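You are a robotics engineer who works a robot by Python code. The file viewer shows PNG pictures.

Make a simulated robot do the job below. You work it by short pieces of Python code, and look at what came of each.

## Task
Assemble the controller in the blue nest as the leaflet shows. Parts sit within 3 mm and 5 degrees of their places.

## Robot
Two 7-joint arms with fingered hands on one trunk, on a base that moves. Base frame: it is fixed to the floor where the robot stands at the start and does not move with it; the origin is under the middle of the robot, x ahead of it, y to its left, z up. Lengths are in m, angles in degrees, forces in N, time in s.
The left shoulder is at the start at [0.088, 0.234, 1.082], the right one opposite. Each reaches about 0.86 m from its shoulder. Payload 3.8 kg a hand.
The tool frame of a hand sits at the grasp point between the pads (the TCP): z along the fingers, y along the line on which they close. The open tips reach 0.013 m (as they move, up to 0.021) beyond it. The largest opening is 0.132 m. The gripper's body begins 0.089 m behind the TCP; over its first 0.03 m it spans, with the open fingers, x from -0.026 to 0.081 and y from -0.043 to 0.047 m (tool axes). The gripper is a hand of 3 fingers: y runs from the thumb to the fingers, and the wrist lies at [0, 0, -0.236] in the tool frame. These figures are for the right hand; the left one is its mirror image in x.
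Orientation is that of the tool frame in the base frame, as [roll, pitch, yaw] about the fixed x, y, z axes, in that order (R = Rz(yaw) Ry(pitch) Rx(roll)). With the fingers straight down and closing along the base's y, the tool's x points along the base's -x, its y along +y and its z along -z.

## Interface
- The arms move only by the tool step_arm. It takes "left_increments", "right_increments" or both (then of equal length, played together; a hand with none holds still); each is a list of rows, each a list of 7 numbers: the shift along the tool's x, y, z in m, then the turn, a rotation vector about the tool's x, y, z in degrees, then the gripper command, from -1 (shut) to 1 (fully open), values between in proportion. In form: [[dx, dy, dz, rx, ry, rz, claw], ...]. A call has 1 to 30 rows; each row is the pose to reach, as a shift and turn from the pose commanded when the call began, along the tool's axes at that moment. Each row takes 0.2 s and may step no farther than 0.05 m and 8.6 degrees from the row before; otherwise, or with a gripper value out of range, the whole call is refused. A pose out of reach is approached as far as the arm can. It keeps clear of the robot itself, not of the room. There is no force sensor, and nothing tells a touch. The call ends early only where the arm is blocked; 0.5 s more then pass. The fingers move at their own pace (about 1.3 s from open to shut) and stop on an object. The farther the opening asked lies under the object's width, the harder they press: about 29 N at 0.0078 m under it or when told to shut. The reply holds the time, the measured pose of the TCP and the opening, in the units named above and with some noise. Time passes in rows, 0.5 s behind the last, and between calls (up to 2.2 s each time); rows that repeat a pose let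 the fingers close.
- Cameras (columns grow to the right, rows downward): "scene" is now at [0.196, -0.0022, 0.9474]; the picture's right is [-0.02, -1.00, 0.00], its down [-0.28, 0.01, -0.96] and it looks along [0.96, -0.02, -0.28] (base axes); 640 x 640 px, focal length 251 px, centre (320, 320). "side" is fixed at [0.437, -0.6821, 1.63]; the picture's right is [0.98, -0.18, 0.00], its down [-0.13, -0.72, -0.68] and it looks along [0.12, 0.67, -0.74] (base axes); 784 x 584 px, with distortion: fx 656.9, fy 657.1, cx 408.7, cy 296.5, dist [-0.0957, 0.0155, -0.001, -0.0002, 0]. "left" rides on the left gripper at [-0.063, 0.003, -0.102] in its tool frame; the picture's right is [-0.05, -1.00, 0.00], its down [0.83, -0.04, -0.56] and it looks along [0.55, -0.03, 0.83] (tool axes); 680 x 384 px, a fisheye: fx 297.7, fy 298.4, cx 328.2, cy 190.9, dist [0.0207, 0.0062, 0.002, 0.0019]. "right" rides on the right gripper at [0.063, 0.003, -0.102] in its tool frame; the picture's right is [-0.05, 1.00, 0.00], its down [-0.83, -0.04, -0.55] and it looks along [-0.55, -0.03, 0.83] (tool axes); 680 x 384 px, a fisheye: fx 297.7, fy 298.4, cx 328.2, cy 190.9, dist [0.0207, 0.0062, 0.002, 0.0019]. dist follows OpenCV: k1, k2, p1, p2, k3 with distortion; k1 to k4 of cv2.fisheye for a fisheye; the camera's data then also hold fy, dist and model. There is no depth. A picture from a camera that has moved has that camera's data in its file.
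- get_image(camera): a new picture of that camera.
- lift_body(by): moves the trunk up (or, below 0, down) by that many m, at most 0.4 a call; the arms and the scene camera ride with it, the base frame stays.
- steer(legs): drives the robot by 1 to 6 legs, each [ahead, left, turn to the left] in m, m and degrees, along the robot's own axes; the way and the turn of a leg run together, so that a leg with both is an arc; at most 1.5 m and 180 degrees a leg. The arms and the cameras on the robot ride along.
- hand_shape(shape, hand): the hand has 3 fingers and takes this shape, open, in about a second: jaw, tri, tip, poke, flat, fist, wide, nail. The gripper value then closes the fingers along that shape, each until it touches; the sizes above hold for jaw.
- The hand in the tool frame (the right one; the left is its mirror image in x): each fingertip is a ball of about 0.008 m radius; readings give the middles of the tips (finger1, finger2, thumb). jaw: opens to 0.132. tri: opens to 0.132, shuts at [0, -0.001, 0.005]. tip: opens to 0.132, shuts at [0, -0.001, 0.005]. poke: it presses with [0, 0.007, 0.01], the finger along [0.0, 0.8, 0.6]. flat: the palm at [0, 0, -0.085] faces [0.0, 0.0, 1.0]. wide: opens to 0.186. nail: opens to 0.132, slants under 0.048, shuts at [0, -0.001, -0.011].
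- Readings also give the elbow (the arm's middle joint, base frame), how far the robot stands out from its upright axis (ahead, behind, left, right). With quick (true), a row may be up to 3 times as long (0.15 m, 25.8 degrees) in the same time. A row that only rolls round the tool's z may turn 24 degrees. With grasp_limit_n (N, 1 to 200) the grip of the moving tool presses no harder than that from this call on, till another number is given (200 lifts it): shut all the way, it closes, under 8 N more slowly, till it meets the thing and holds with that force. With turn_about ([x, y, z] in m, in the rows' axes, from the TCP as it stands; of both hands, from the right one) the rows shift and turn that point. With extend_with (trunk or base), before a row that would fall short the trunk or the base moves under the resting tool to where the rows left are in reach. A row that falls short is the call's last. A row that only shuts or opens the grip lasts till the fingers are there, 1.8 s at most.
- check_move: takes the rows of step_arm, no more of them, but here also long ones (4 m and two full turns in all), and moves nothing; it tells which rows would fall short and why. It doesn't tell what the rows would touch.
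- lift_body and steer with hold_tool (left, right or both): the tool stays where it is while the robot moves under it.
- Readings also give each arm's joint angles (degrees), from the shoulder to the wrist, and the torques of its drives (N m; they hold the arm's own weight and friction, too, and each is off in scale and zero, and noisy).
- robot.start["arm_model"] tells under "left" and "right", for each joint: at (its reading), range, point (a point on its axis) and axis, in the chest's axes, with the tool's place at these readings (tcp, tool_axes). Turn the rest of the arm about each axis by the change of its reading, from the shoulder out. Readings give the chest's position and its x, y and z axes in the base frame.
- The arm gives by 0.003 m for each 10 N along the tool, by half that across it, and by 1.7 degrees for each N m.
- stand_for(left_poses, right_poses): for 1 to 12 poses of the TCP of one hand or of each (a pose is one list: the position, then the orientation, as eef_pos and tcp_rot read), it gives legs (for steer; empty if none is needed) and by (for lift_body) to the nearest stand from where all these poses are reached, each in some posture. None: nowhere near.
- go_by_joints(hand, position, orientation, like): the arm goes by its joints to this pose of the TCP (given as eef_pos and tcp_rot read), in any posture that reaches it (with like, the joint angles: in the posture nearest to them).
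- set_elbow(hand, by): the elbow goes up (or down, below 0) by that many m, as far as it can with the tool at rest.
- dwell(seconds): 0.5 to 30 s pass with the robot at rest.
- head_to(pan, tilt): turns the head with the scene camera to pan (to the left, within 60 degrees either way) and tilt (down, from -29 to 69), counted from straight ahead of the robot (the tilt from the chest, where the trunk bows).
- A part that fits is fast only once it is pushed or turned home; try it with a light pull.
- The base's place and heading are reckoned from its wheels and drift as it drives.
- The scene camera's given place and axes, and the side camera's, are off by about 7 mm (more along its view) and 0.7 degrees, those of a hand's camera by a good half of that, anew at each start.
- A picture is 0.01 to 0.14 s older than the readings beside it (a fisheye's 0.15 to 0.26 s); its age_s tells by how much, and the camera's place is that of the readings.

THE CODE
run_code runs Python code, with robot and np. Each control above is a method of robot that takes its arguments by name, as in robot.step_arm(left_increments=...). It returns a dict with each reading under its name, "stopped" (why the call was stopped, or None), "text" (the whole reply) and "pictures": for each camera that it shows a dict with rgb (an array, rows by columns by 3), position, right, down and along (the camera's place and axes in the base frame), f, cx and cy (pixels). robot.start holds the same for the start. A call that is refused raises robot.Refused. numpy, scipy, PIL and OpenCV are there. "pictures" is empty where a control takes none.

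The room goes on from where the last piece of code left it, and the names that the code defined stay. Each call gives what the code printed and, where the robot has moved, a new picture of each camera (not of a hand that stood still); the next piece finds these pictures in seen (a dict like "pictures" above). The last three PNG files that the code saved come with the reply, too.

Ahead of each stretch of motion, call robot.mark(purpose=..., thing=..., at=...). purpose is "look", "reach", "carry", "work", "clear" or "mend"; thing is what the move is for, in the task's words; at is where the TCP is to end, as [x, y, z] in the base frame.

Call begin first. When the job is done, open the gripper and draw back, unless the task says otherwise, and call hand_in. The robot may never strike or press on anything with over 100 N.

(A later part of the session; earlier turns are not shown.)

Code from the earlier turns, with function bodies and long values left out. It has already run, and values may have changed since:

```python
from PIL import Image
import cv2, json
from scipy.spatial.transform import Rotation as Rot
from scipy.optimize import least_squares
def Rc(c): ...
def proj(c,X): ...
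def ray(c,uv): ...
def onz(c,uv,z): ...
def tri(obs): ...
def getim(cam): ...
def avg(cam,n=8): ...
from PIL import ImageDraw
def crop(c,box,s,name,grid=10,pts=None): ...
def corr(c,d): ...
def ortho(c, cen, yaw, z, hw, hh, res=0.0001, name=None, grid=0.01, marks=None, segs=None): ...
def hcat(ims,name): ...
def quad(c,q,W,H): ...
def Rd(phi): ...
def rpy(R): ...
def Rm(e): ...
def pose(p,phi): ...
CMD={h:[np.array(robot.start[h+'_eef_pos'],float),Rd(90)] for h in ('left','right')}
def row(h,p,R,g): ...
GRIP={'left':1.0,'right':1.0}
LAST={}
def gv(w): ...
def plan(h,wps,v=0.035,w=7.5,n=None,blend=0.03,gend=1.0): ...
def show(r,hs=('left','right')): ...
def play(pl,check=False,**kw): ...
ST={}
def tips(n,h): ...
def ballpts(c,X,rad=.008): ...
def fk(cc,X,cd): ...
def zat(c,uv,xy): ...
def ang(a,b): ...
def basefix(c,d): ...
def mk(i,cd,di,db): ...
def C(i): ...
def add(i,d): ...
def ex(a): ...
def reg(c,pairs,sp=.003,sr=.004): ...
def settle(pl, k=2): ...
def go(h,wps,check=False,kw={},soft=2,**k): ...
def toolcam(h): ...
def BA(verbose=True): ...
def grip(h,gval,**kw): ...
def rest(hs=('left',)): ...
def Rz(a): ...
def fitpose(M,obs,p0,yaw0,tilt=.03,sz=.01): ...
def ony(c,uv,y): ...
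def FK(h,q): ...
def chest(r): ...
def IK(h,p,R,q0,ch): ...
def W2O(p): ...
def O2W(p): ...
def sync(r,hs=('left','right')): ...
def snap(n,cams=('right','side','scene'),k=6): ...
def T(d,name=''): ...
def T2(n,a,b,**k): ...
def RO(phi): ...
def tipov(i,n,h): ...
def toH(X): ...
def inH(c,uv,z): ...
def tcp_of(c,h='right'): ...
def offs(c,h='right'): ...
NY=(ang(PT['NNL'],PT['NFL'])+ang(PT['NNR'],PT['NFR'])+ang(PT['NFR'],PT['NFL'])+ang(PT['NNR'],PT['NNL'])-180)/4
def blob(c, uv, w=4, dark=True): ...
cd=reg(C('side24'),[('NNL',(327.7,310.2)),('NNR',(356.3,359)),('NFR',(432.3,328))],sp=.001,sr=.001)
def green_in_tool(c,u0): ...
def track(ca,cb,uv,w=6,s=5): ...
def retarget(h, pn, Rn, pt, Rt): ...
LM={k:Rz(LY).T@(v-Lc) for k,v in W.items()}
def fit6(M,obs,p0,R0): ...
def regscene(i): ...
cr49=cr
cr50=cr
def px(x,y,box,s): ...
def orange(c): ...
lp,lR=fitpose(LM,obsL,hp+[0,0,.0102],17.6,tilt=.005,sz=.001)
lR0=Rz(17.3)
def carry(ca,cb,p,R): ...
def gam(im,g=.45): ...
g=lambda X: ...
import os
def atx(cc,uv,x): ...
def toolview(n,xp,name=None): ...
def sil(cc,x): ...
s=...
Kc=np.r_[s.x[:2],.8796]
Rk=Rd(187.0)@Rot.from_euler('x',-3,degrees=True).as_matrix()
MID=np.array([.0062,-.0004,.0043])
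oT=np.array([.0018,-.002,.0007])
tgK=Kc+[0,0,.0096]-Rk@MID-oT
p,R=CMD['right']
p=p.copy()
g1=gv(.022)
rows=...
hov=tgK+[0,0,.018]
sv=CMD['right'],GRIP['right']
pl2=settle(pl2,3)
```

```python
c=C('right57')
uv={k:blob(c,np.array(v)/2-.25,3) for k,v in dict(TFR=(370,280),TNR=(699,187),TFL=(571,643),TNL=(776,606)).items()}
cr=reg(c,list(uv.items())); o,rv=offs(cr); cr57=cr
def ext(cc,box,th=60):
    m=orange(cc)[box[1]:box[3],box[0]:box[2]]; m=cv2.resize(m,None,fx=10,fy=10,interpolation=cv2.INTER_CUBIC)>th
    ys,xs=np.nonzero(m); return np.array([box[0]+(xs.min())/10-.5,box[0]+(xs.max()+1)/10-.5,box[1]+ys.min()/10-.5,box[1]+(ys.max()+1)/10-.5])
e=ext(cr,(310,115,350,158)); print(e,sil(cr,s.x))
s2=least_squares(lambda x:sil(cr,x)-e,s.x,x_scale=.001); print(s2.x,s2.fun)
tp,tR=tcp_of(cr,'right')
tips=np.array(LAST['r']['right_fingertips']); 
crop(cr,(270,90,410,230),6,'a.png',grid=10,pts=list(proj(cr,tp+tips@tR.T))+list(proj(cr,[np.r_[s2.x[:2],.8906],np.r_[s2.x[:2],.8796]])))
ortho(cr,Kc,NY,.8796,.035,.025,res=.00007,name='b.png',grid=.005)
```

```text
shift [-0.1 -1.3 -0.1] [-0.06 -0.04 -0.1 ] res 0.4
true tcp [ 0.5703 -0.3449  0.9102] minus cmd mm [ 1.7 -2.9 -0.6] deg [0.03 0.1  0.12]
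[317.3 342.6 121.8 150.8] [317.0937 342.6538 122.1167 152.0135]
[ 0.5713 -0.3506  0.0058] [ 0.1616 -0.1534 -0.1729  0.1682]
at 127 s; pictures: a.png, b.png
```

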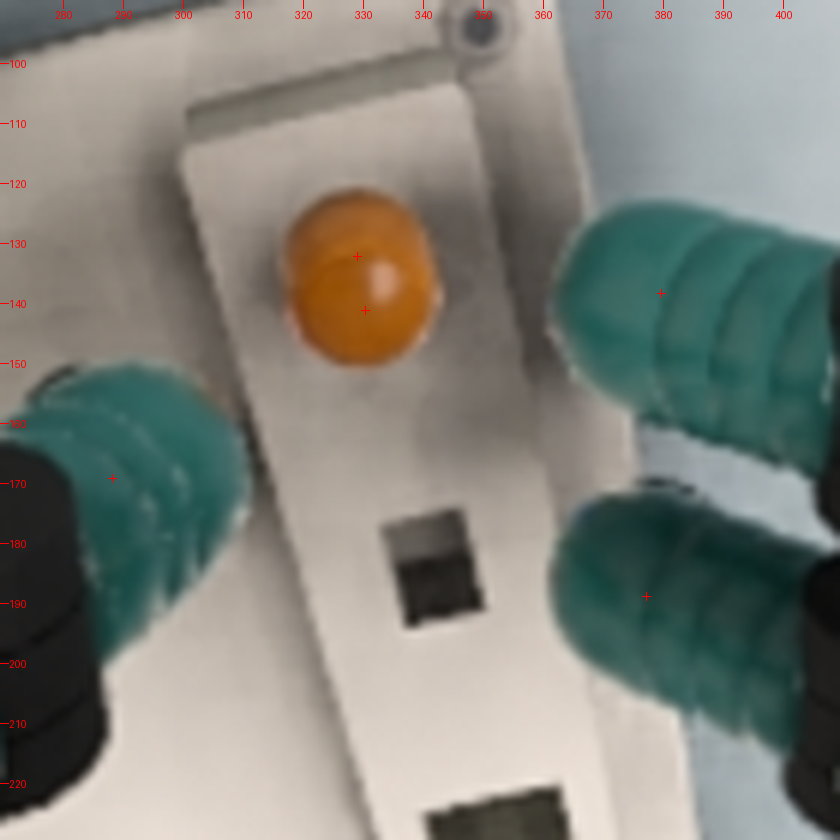

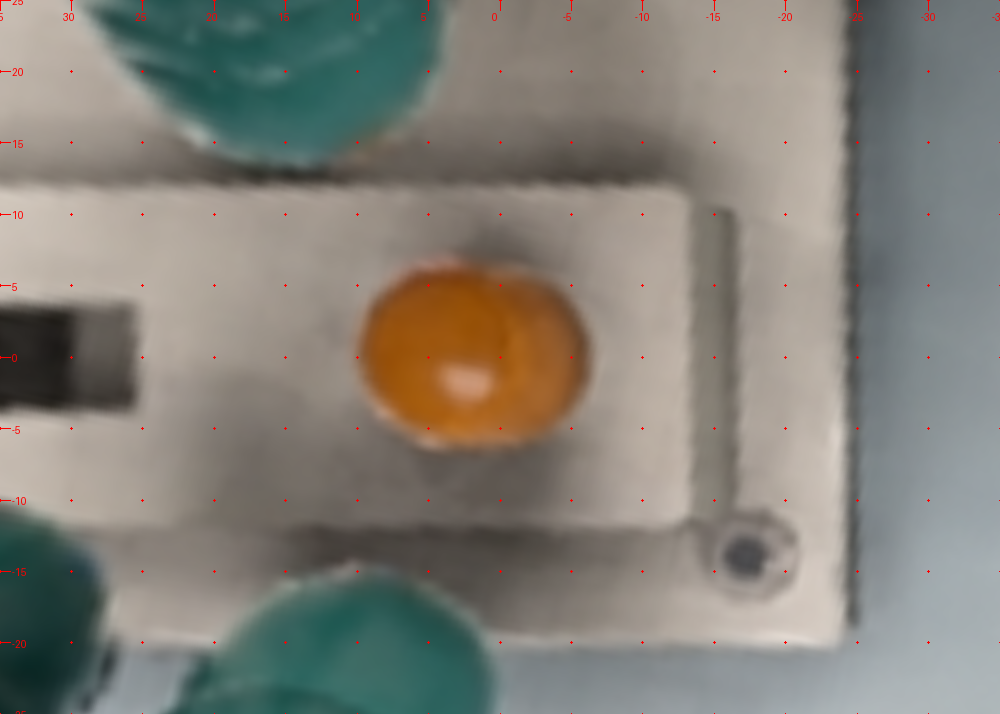

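```python
MID=np.array([.0059,.0004,.0043]); Kc=np.array([.5713,-.3505,.8796])
tgK=Kc+[0,0,.0098]-Rk@MID-np.array([.0017,-.0028,0]); print(tgK)
robot.mark(purpose='reach',thing='orange knob',at=list(tgK))
pl=settle(plan('right',[(tgK+[0,0,.010],Rk,gv(.019)),(tgK,Rk,gv(.017))],v=.01,blend=.004),2)
pl+=[(tgK,Rk,-1)]
r=play({'right':pl},grasp_limit_n=5)
snap(58)
c=C('right58'); crop(c,(270,90,410,230),6,'a.png',grid=10)
```

```text
[ 0.5695 -0.3418  0.8937]
t 129.6 stopped None
right [0.5693, -0.3427, 0.8946] [176.9, 0.0, -83.0] err mm [-0.2 -0.9  0.9] deg [-0.   0.1  0. ] gap 0.0033
  tips [[0.0118, 0.0109, 0.0053], [-0.0127, 0.0059, 0.004], [-0.0003, -0.0106, 0.0031]] 
  q [102.1, 102.7, -70.1, 129.5, -74.3, 85.0, 61.4] tau [7.27, 4.71, 5.31, -1.37, 0.03, -0.02, 0.0] elbow [0.4492, -0.6025, 1.1568]
  chest [0.1561, -0.1369, 1.0752] base [0.1136, -0.1526, 16.9]
at 130 s; pictures: scene, right, side, a.png
```

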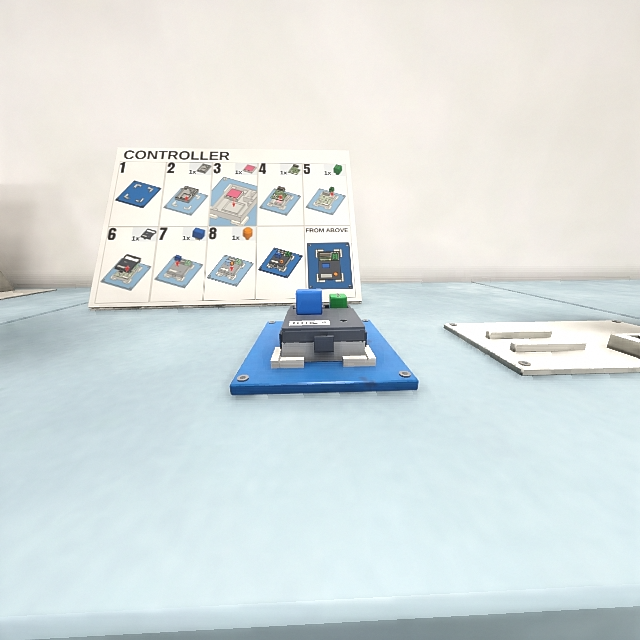

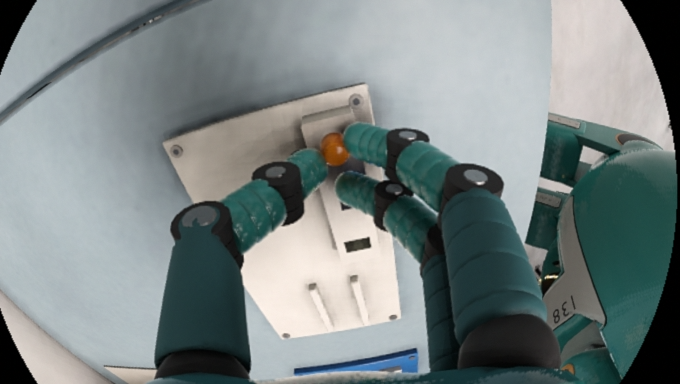

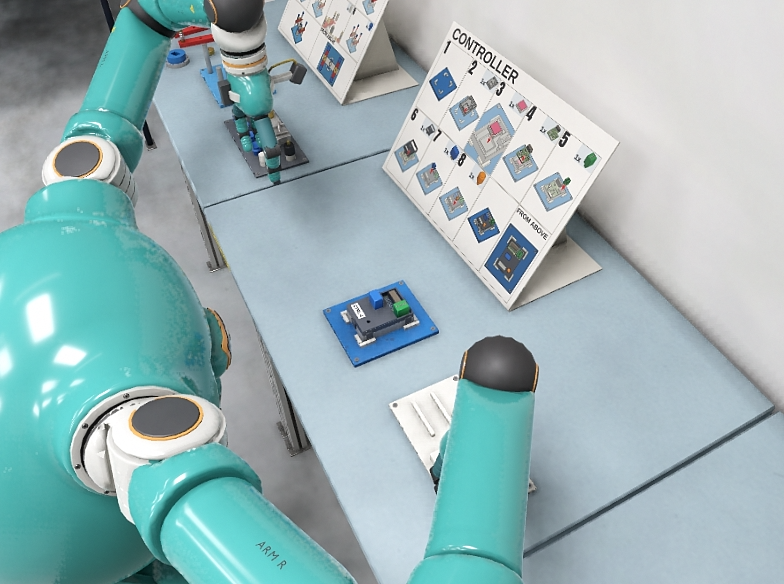

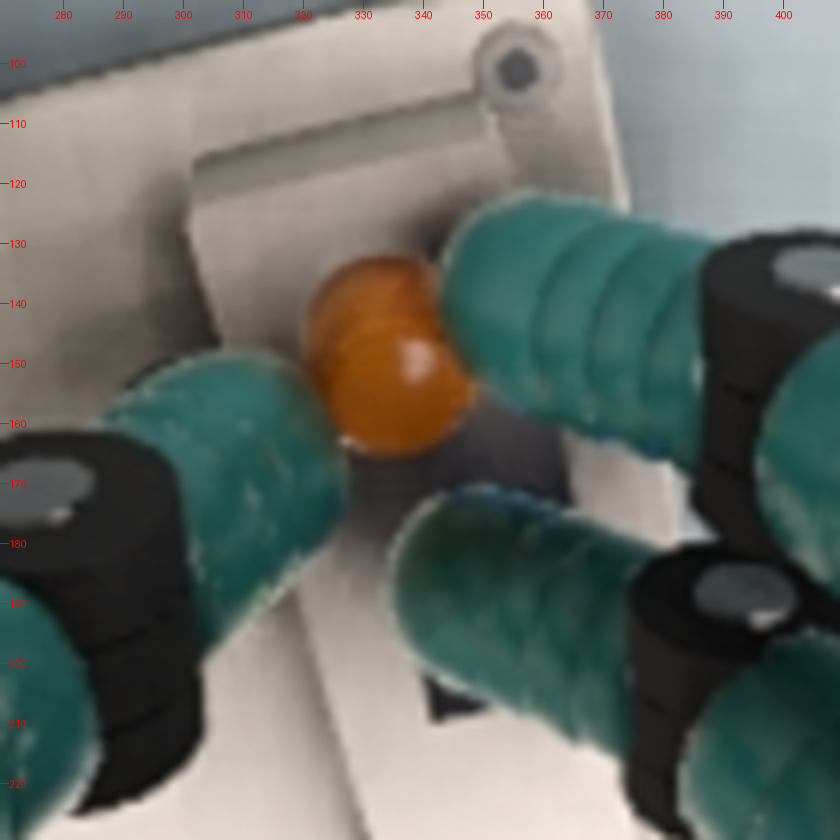

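```python
holeK=lp+lR@LM['Lrd']
robot.mark(purpose='carry',thing='orange knob',at=list(holeK+[0,0,.018]))
p,R=CMD['right']; p=p.copy()
r=play({'right':[(p+[0,0,z],R,-1) for z in (.0015,.005,.010,.014,.0155)]})
snap(59)
c=C('right59'); crop(c,(270,90,410,230),6,'a.png',grid=10)
```

```text
t 130.9 stopped None
right [0.5692, -0.3422, 0.9103] [176.9, 0.0, -83.0] err mm [-0.3 -0.4  1.1] deg [-0.   0.1  0. ] gap 0.0024
  tips [[0.0118, 0.0109, 0.0053], [-0.0131, 0.0052, 0.0033], [-0.0004, -0.0098, 0.0034]] 
  q [103.4, 103.0, -68.6, 129.0, -72.5, 87.1, 61.2] tau [8.1, 5.04, 5.47, -1.72, 0.04, 0.08, -0.01] elbow [0.4486, -0.6085, 1.1599]
  chest [0.156, -0.1369, 1.0752] base [0.1136, -0.1526, 16.9]
at 131 s; pictures: scene, right, side, a.png
```

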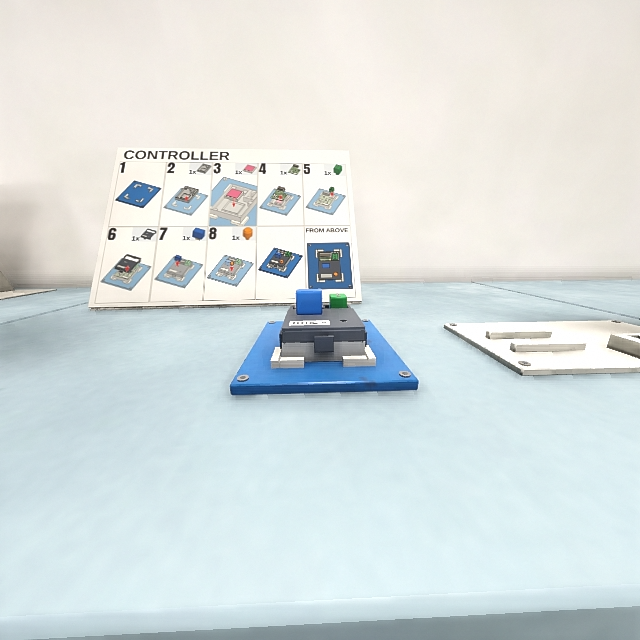

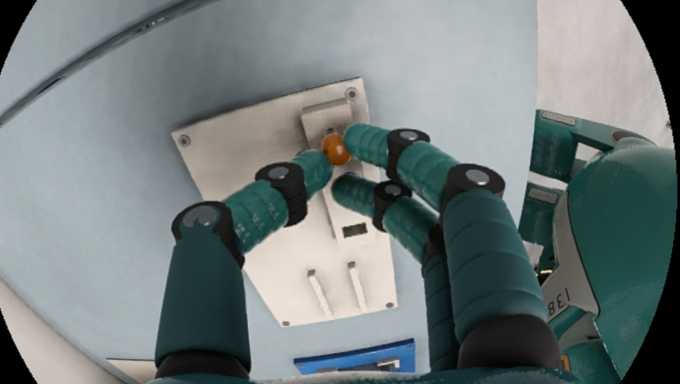

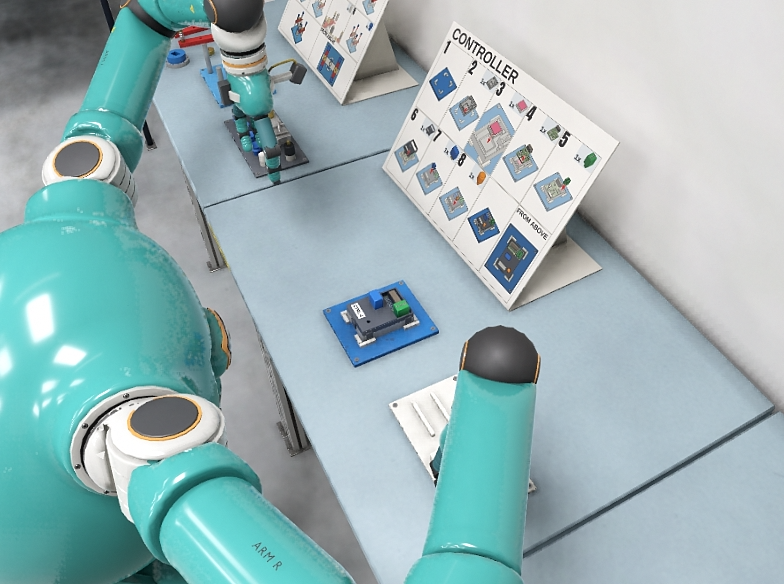

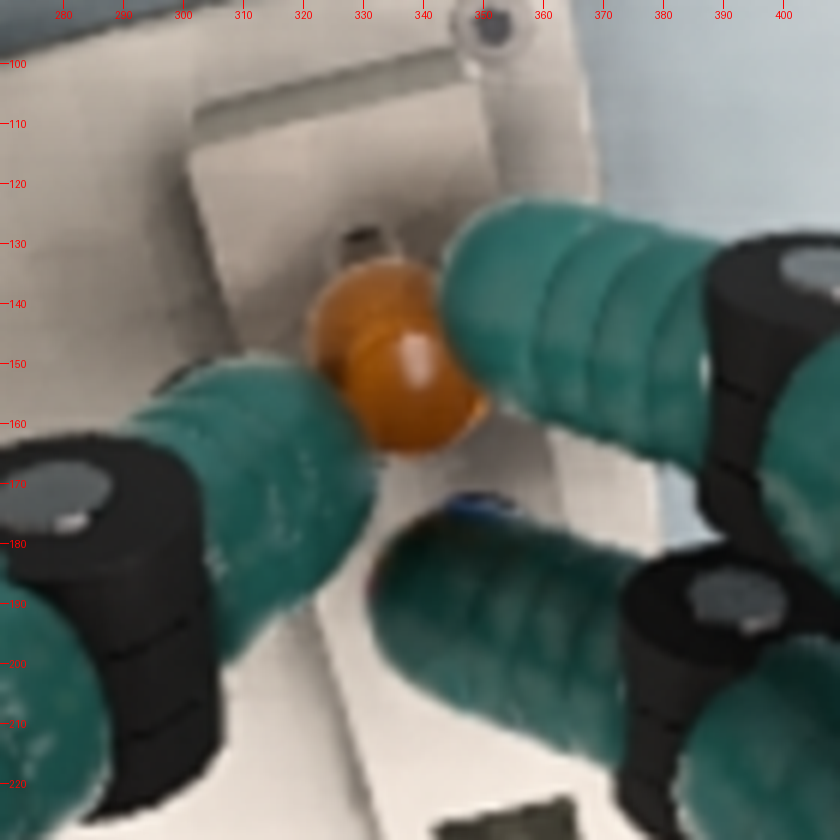

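```python
snap(60,cams=('right',))
print([robot.get_image(camera='right').get('time_s') for i in range(1)])
ims=[]
for n in (58,59,60):
    cc=C('right%d'%n); crop(cc,(310,122,362,176),9,'t.png',grid=10); ims.append(gam(Image.open('t.png').copy(),.75))
hcat(ims,'a.png'); os.remove('t.png')
print(np.abs(C('right59')['rgb'].astype(float)-C('right60')['rgb'])[120:180,300:370].mean())
```

```text
[None]
1.4311904761904761
at 131 s; pictures: a.png
```

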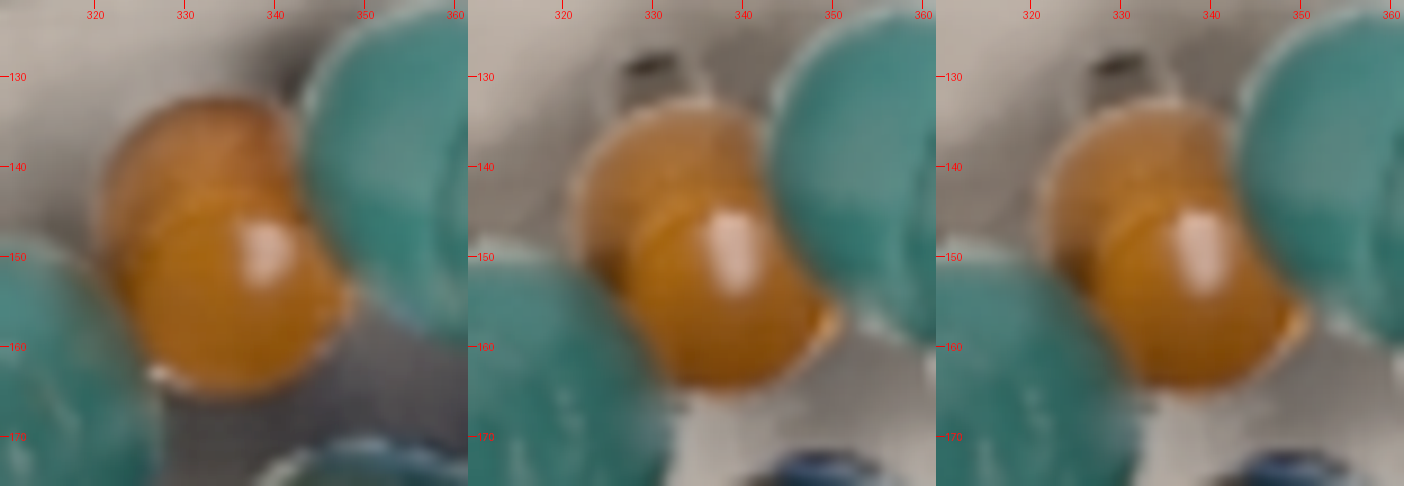

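```python
p,R=CMD['right']; p=p.copy()
up_t=Rk.T@np.array([0,0,1.]); up_t=up_t+np.tan(np.radians(4.6))*np.array([.5,.866,0]); up_t/=np.linalg.norm(up_t)
base_t=MID-(Rk.T@np.array([0,0,.0098]))+np.array([-.0003,.0003,0])     # centre of the knob's foot in the tool
def upright(R,up_t):
    u=R@up_t; ax=np.cross(u,[0,0,1.]); return Rot.from_rotvec(ax/np.linalg.norm(ax)*np.arcsin(np.linalg.norm(ax))).as_matrix()@R
Rp=upright(Rd(177.),up_t); print(Rot.from_matrix(Rd(177.).T@Rp).as_rotvec(degrees=True))
oN=np.array([.0013,-.0017,-.0003])
holeK=lp+lR@LM['Lrd']+Rz(NY)@np.array([0,-.0004,0])
hov=holeK+[0,0,.014]-Rp@base_t-oN; print(hov)
wps=[(np.r_[p[:2]*.9+hov[:2]*.1,.930],R,-1),(np.r_[p[:2]*.1+hov[:2]*.9,.935],Rp,-1),(hov,Rp,-1)]
go('right',wps,check=True,v=.04,blend=.02,soft=3)
r=go('right',wps,v=.04,blend=.02,soft=3)
snap(61)
c=C('right61'); crop(c,(270,90,410,230),6,'a.png',grid=10)
crop(C('scene61'),(305,265,375,335),13,'b.png',grid=5)
Image.fromarray(c['rgb']).resize((1360,768),Image.BICUBIC).save('c.png')
```

```text
[-6.9622  2.2955  0.    ]
[ 0.4898 -0.0509  0.923 ]
every row is in reach
right fingertips at the last pose, as now bent (base frame): [[0.477, -0.063, 0.919], [0.485, -0.039, 0.919], [0.499, -0.052, 0.918]]
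t 133.9 stopped None
right [0.4903, -0.0507, 0.923] [173.0, -2.2, -92.8] err mm [0.5 0.2 0. ] deg [0.1 0.  0.1] gap 0.0017
  tips [[0.0118, 0.0109, 0.0053], [-0.0131, 0.0052, 0.0033], [0.0002, -0.0106, 0.0047]] 
  q [125.2, 47.9, -76.1, 111.0, -68.7, 88.4, 110.7] tau [14.78, 4.3, 5.93, -1.4, 0.05, -0.06, 0.05] elbow [0.5842, -0.336, 1.1587]
  chest [0.1567, -0.1365, 1.068] base [0.1136, -0.1526, 16.9]
at 134 s; pictures: scene, right, side, a.png, b.png, c.png
```

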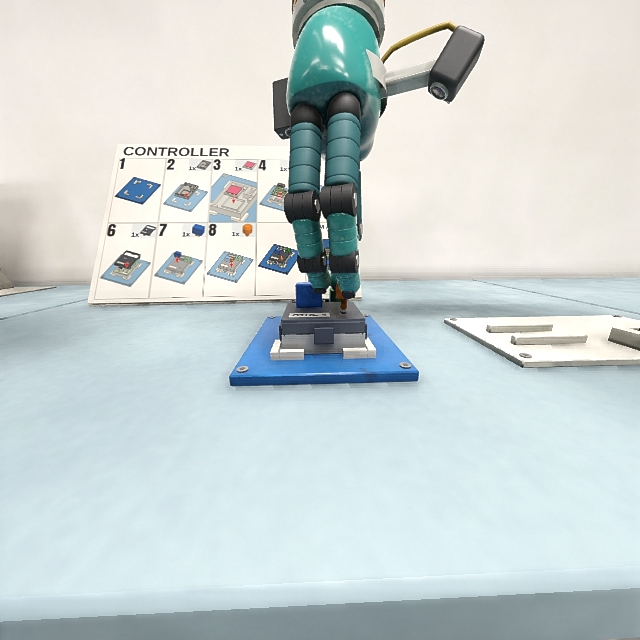

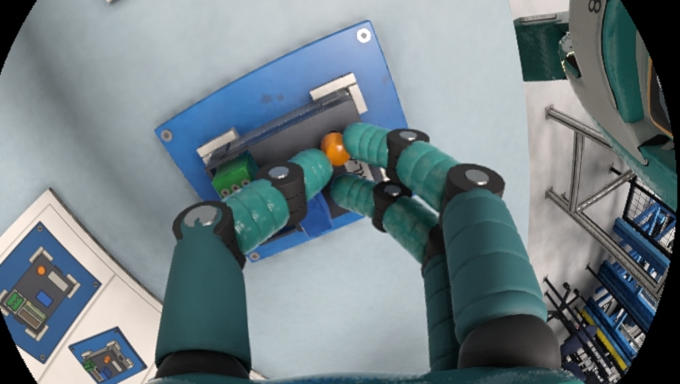

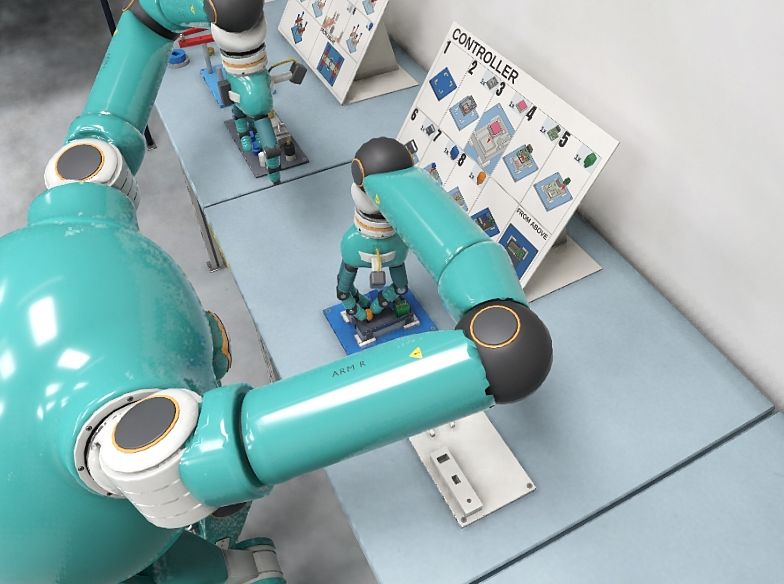

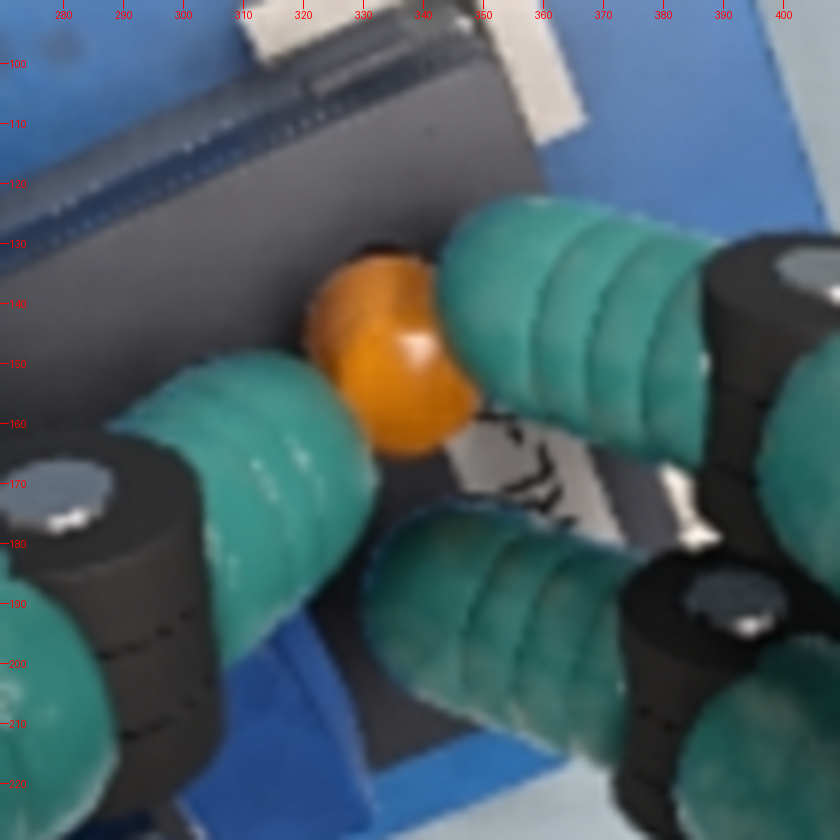

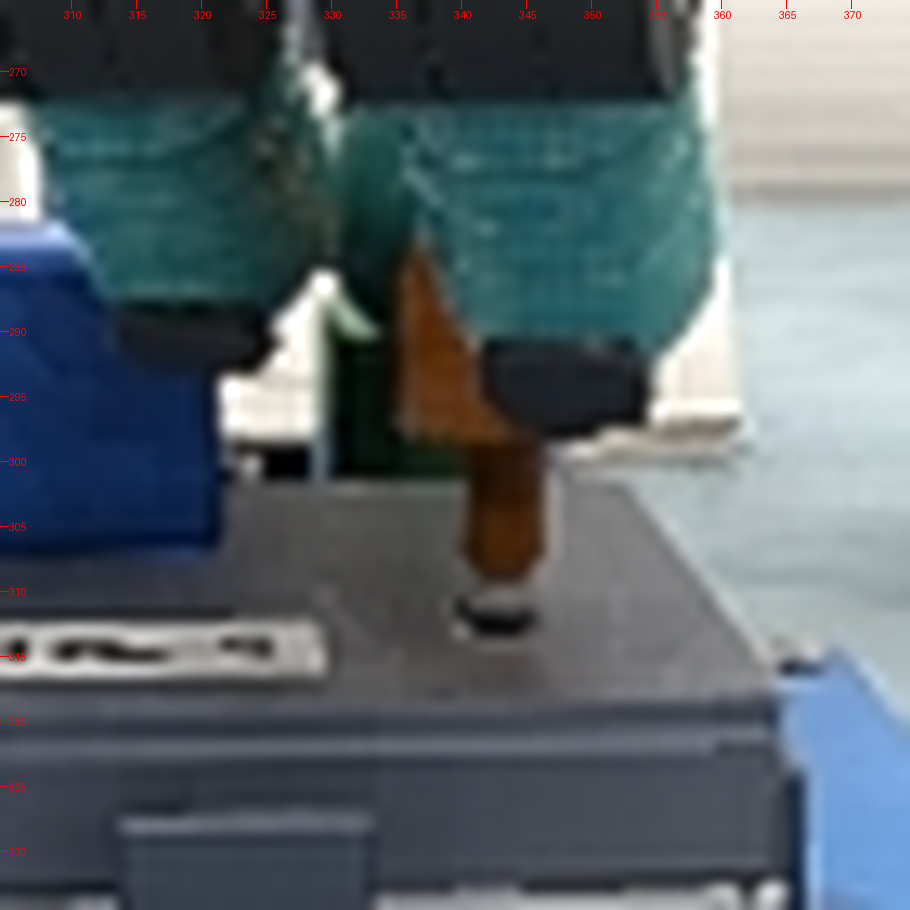

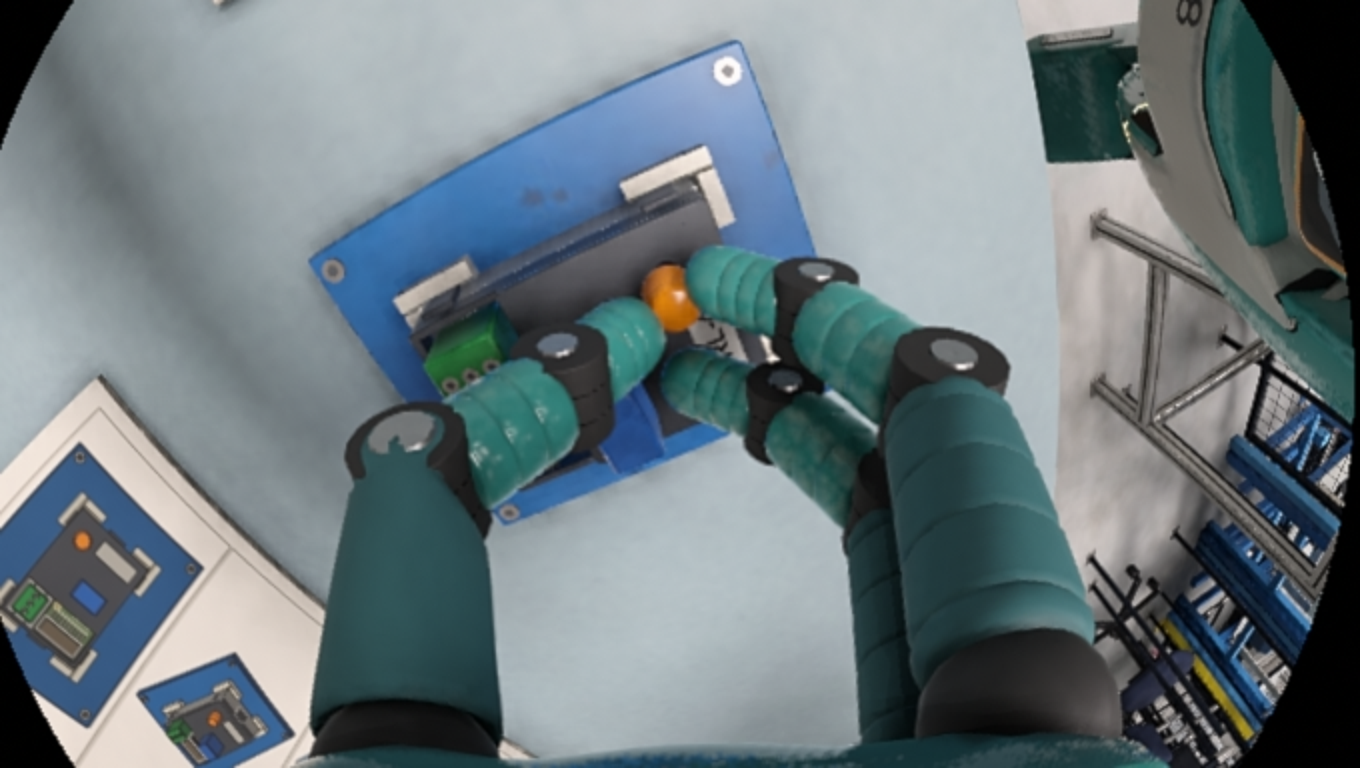

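```python
c=C('right61'); cs=regscene('scene61')
uv={k:blob(c,np.array(v)/2-.25,3) for k,v in dict(NFR=(333,271),NNR=(727,70),NFL=(509,513)).items()}
cr=reg(c,list(uv.items())); o,rv=offs(cr); cr61=cr
crop(c,(312,122,360,172),18,'a.png',grid=5)
crop(C('side61'),(350,295,390,335),20,'b.png',grid=5)
ortho(cr,lp,NY,lp[2],.04,.05,res=.0001,name='c.png',grid=.01)
```

```text
shift [-0.3  0.3  0. ] [-0.02 -0.   -0.01] res 0.2
shift [-0.6 -0.8 -0. ] [ 0.04  0.01 -0.02] res 0.1
true tcp [ 0.4919 -0.053   0.9221] minus cmd mm [ 2.1 -2.1 -0.9] deg [0.1  0.01 0.12]
at 134 s; pictures: a.png, b.png, c.png
```

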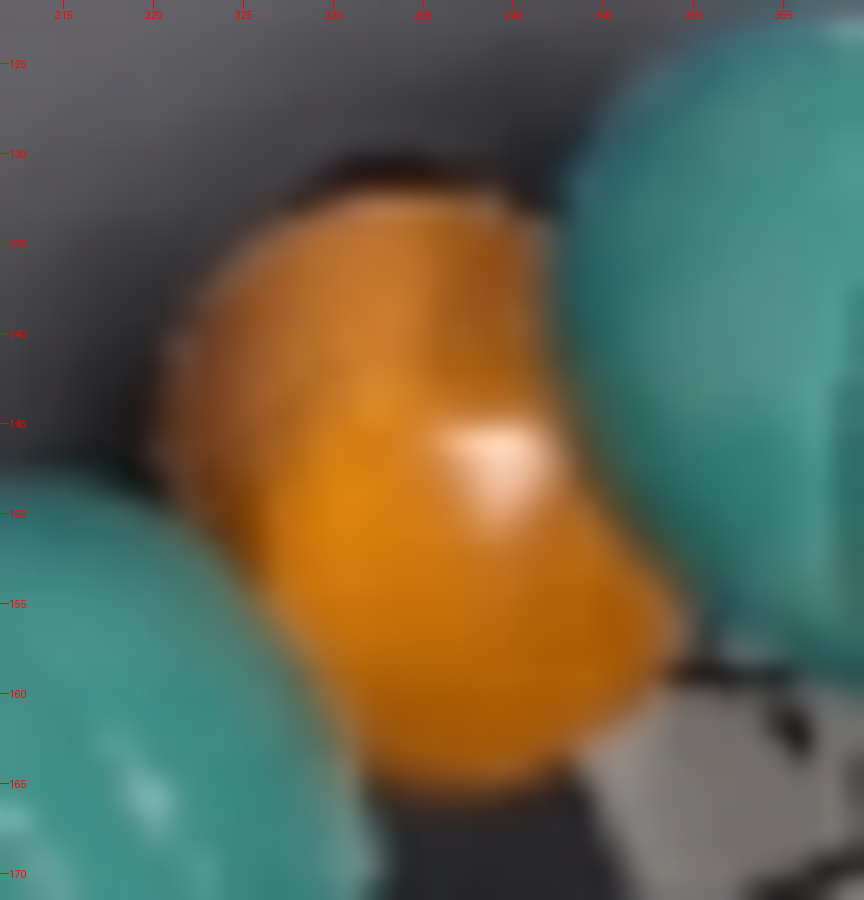

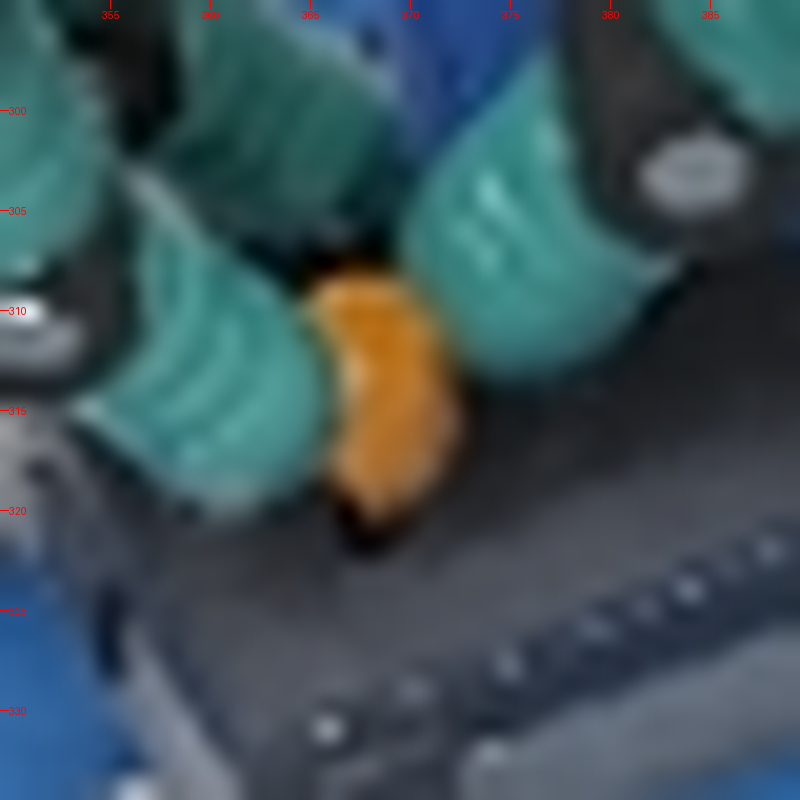

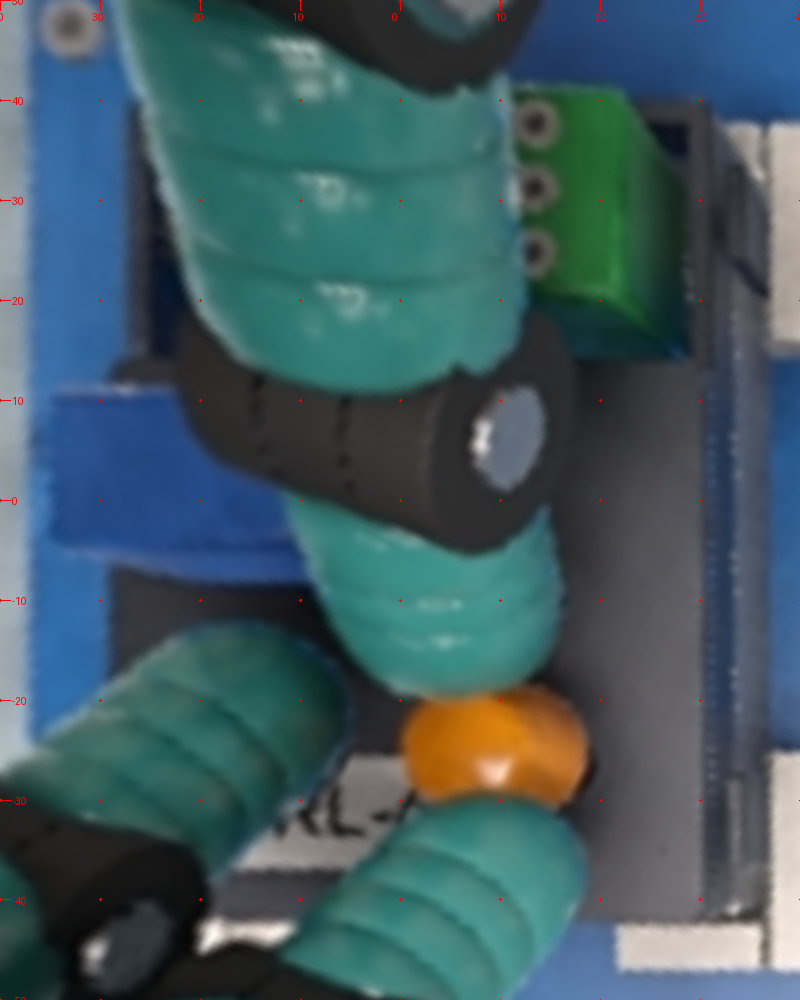

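```python
ang=np.linspace(0,2*np.pi,90,endpoint=False)
def ring(z,r): return np.c_[r*np.cos(ang),r*np.sin(ang),np.full(90,z)]
BODY=np.vstack([ring(0,.0055),ring(.0004,.0059),ring(.0093,.0059),ring(.0103,.0055),ring(.011,.0046)])
def STEM(L=.0085): return np.vstack([ring(0,.0023),ring(-L+.0013,.0023),ring(-L,.0013)])
def sd(cc,P,pts):
    h=cv2.convexHull(proj(cc,P).astype(np.float32)); return np.array([cv2.pointPolygonTest(h,(float(u),float(v)),True) for u,v in pts])
def fitknob(obs,x0,pr=.1):
    def f(x):
        R=Rot.from_rotvec([x[3],x[4],0]).as_matrix()
        return np.r_[np.concatenate([sd(cc,(BODY if m=='b' else STEM(x[5]))@R.T+x[:3],pts)/w for cc,m,pts,w in obs]),x[3:5]/pr,(x[5]-.0085)/.001]
    s=least_squares(f,x0,x_scale=[1e-3,1e-3,1e-3,.05,.05,1e-3],diff_step=None,jac=lambda x:np.array([(f(x+d)-f(x-d))/(2*d.sum()) for d in np.diag([1e-4,1e-4,1e-4,5e-3,5e-3,1e-4])]).T)
    print(np.round(s.fun,1)); print('sd',np.round(np.sqrt(np.diag(np.linalg.inv(s.jac.T@s.jac)))*[1e3,1e3,1e3,57,57,1e3],2)); return s.x
E=(312,122); B2=(305,265)
hp_=[px(*q,E,18) for q in ((155,400),(180,335),(235,258),(300,212),(390,186),(470,196),(525,222),(400,790),(470,803),(540,785),(605,742),(660,692),(688,630))]
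sb=[px(*q,B2,13) for q in ((401,290),(400,350),(399,410),(435,441),(455,443))]
ss=[px(*q,B2,13) for q in ((467,465),(466,500),(465,535),(547,465),(547,500),(546,535),(503,586))]
holeK=lp+lR@(LM['Lrd']+[-.0004,-.0005,0])
x=fitknob([(cr,'b',hp_,.35),(cs,'b',sb,.5),(cs,'s',ss,.4)],np.r_[holeK+[0,0,.011],0,0,.0085])
kR=Rot.from_rotvec([x[3],x[4],0]).as_matrix(); kp=x[:3]
print('foot-hole',np.round(lR0.T@(kp-holeK)*1000,2),'tip-hole',np.round(lR0.T@(kp+kR@[0,0,-x[5]]-holeK)*1000,2),'up',np.round(np.degrees(lR0.T@kR[:,2])[:2],1),'L',x[5])
print('hole in scene',proj(cs,holeK),px(496,620,B2,13))
hr=proj(cr,ring(0,.0027)+holeK); print('hole top in hand',hr[hr[:,1].argmin()],px(378,148,E,18))
tp,tR=tcp_of(cr,'right'); print('foot in tool',tR.T@(kp-tp),'plan',base_t, 'up in tool',tR.T@kR[:,2],up_t)
for t in LAST['r']['right_fingertips']: print(np.round(lR0.T@(tp+tR@np.array(t)-kp)*1000,1))
```

```text
[-1.9 -1.2 -1.9 -2.4 -2.8 -2.2 -1.5 -0.6 -2.  -1.7 -0.7 -1.3 -0.6 -0.8 -1.2 -1.6  1.4  1.7 -1.1 -1.4 -1.7  0.9  1.   1.3 -0.1 -0.3 -0.4  0.3]
sd [0.14 0.08 0.2  0.9  1.52 0.37]
foot-hole [ 1.11 -0.43 10.87] tip-hole [ 1.39 -0.77  2.1 ] up [-1.8  2.2] L 0.00877884480176064
hole in scene [[343.2302 312.2444]] [342.6538 312.1923]
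hole top in hand [333.0667 130.8901] [332.5    129.7222]
foot in tool [ 0.0054 -0.0001  0.0166] plan [0.0056 0.0002 0.0141] up in tool [ 0.0134  0.1638 -0.9864] [ 0.04    0.1212 -0.9918]
[-11.   -2.3  12.8]
[ 3.  19.1 13.1]
[13.   1.2 10.3]
at 134 s; pictures: none, as the robot has not moved
```

```python
def edge_pts(cc,cen,angs,r0,r1,fn,n=60):
    out=[]; img=fn(cc['rgb'].astype(np.float32))
    for a in np.radians(angs):
        rs=np.linspace(r0,r1,n); P=np.c_[cen[0]+rs*np.cos(a),cen[1]+rs*np.sin(a)].astype(np.float32)
        v=cv2.remap(img,P[None,:,0],P[None,:,1],cv2.INTER_CUBIC)[0]; mid=(v[:8].mean()+v[-8:].mean())/2
        k=np.nonzero((v[:-1]-mid)*(v[1:]-mid)<=0)[0]
        if len(k): out.append(P[k[len(k)//2]])
    return out
lum=lambda a:(a@np.array([.3,.59,.11],np.float32)).astype(np.float32)
red=lambda a:np.ascontiguousarray(a[...,0])
e1=edge_pts(cr,(333.8,145),np.arange(180,301,10),10.5,16.5,red); e2=edge_pts(cr,(336.5,152.5),np.arange(70,106,7),10,16,red)+edge_pts(cr,(336.5,152.5),np.arange(20,61,10),10,15.5,lambda a:np.ascontiguousarray(a[...,0]-a[...,2]))
hA=[px(*q,E,18) for q in ((300,192),(335,162),(385,149),(430,160),(470,183))]
hS=[px(*q,B2,13) for q in ((455,615),(538,619))]
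def f(x):
    R=Rot.from_rotvec([x[3],x[4],0]).as_matrix(); Bd=BODY*[x[6],x[6],1]@R.T+x[:3]; St=STEM(x[5])@R.T+x[:3]; Hl=ring(0,x[9])+[x[7],x[8],holeK[2]]
    hs=proj(cs,Hl)[:,0]; hs=(hs.min()+hs.max())/2
    return np.r_[sd(cr,Bd,e1+e2)/.4,sd(cs,Bd,sb)/.6,sd(cs,St,ss)/.4,sd(cr,Hl,hA)/.5,(hs-342.65)/.3,x[3:5]/.1,(x[5]-.0085)/.001,(x[6]-1)/.03,(x[7:9]-holeK[:2])/.0005,(x[9]-.0028)/.0003]
dd=np.diag([1e-4,1e-4,1e-4,5e-3,5e-3,1e-4,.01,1e-4,1e-4,1e-4])
s=least_squares(f,np.r_[x[:6],1,holeK[:2],.0028],x_scale=np.diag(dd)*10,jac=lambda x:np.array([(f(x+d)-f(x-d))/(2*d.sum()) for d in dd]).T); y=s.x; print(np.round(s.fun,1))
kR=Rot.from_rotvec([y[3],y[4],0]).as_matrix(); kp=y[:3]; hk=np.r_[y[7:9],holeK[2]]
print('hole shift',np.round(lR0.T@(hk-holeK)*1000,2),'r',y[9],'scale',y[6])
print('foot-hole',np.round(lR0.T@(kp-hk)*1000,2),'tip-hole',np.round(lR0.T@(kp+kR@[0,0,-y[5]]-hk)*1000,2),'up',np.round(np.degrees(lR0.T@kR[:,2])[:2],1),'L',y[5])
crop(cr,(312,122,360,172),18,'a.png',grid=5,pts=e1+e2+hA)
sdc=dict(cd); sdc['rgb']=C('side61')['rgb']
crop(sdc,(350,295,390,335),20,'b.png',grid=5,pts=proj(sdc,[hk,kp+kR@[0,0,-y[5]],kp+kR@[0,0,.011]]))
```

```text
[ 0.3 -0.1 -0.6  0.1 -0.4 -0.3 -0.2  0.4  0.2  0.4  0.3 -0.9 -0.2 -1.  -0.8 -0.4  0.   0.5  1.7  0.9  0.   0.   0.2 -0.1 -1.1 -1.  -0.8  0.5  0.8
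 -0.2 -0.2 -0.1  0.1 -0.2 -0.3 -0.  -0.1 -0.5 -0.6 -0.  -0.1  1.2  0.2  0.3  0.1  1.  -0.3  0.3  1.5]
hole shift [-0.08  0.18  0.  ] r 0.0032512174478019065 scale 1.0288090555920755
foot-hole [ 0.92 -0.44 10.84] tip-hole [ 0.75 -0.19  2.24] up [ 1.2 -1.7] L 0.008612154257386664
at 134 s; pictures: a.png, b.png
```

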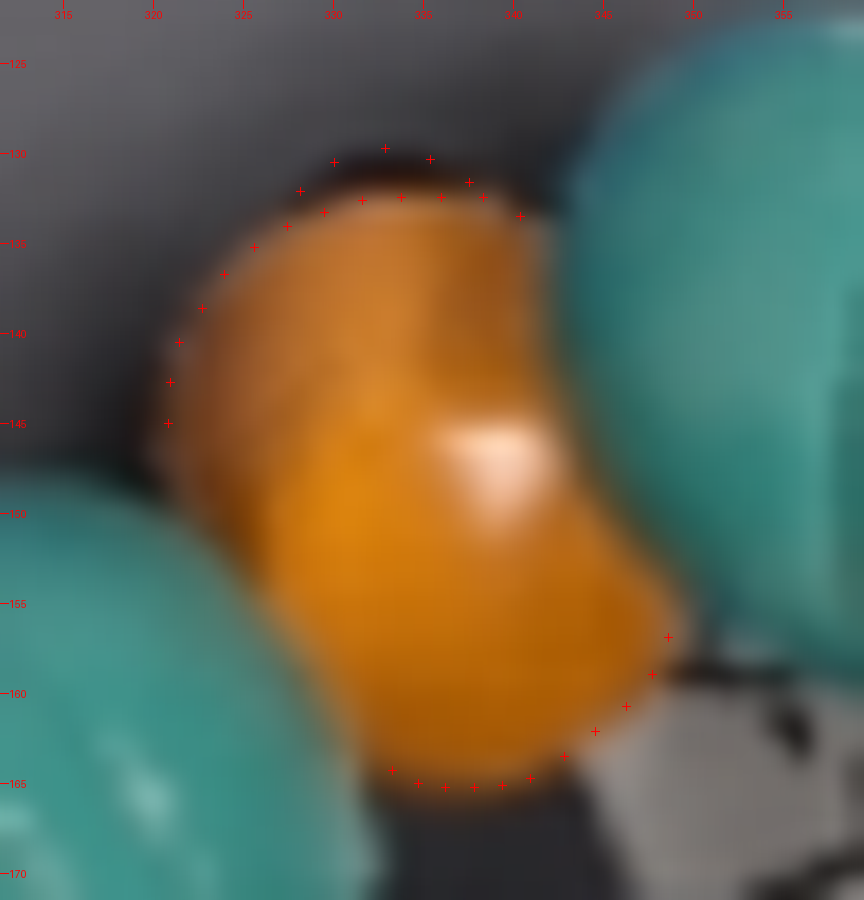

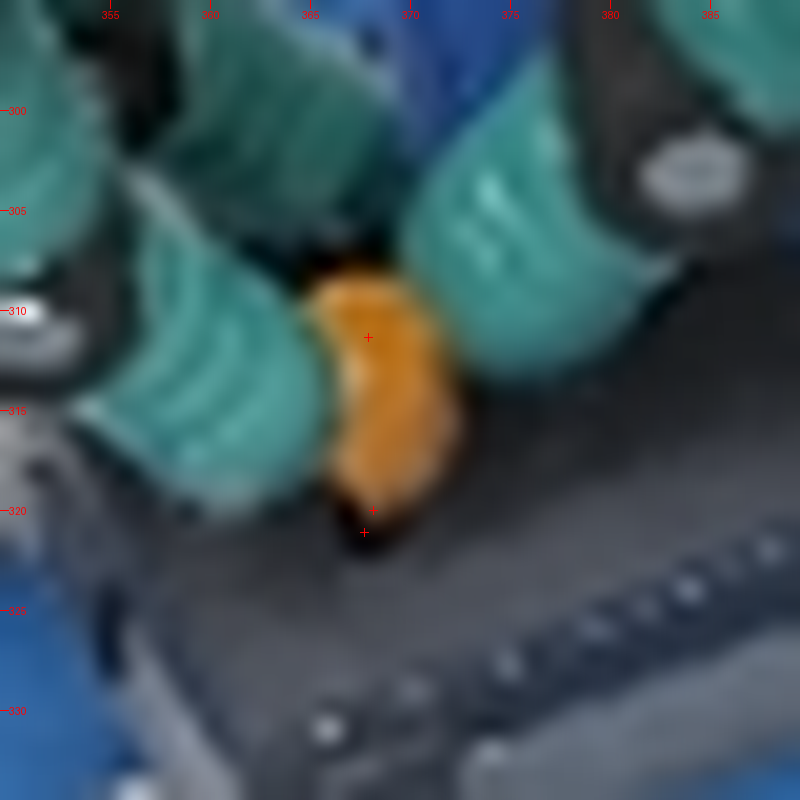

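```python
p,R=CMD['right']; p=p+lR0@np.array([-.001,.00045,0]); pK=p.copy()
rows=[(p+[0,0,z],R,-1) for z in (-.0003,-.0012,-.0028,-.0048,-.0065,-.0072)]
r=play({'right':rows})
snap(62)
c=C('right62'); crop(c,(270,90,410,230),6,'a.png',grid=10)
crop(C('scene62'),(305,265,375,335),13,'b.png',grid=5)
```

```text
t 135.3 stopped None
right [0.4886, -0.0509, 0.9161] [173.0, -2.2, -92.8] err mm [-0.1 -0.1  0.3] deg [0.1 0.  0.1] gap 0.0017
  tips [[0.0118, 0.0109, 0.0053], [-0.0131, 0.0052, 0.0033], [0.0002, -0.0106, 0.0047]] 
  q [124.6, 47.7, -76.6, 111.5, -69.5, 87.8, 111.0] tau [14.38, 3.48, 6.07, -1.26, 0.13, -0.05, 0.02] elbow [0.5846, -0.3326, 1.151]
  chest [0.1567, -0.1366, 1.068] base [0.1136, -0.1526, 16.9]
at 135 s; pictures: scene, right, side, a.png, b.png
```

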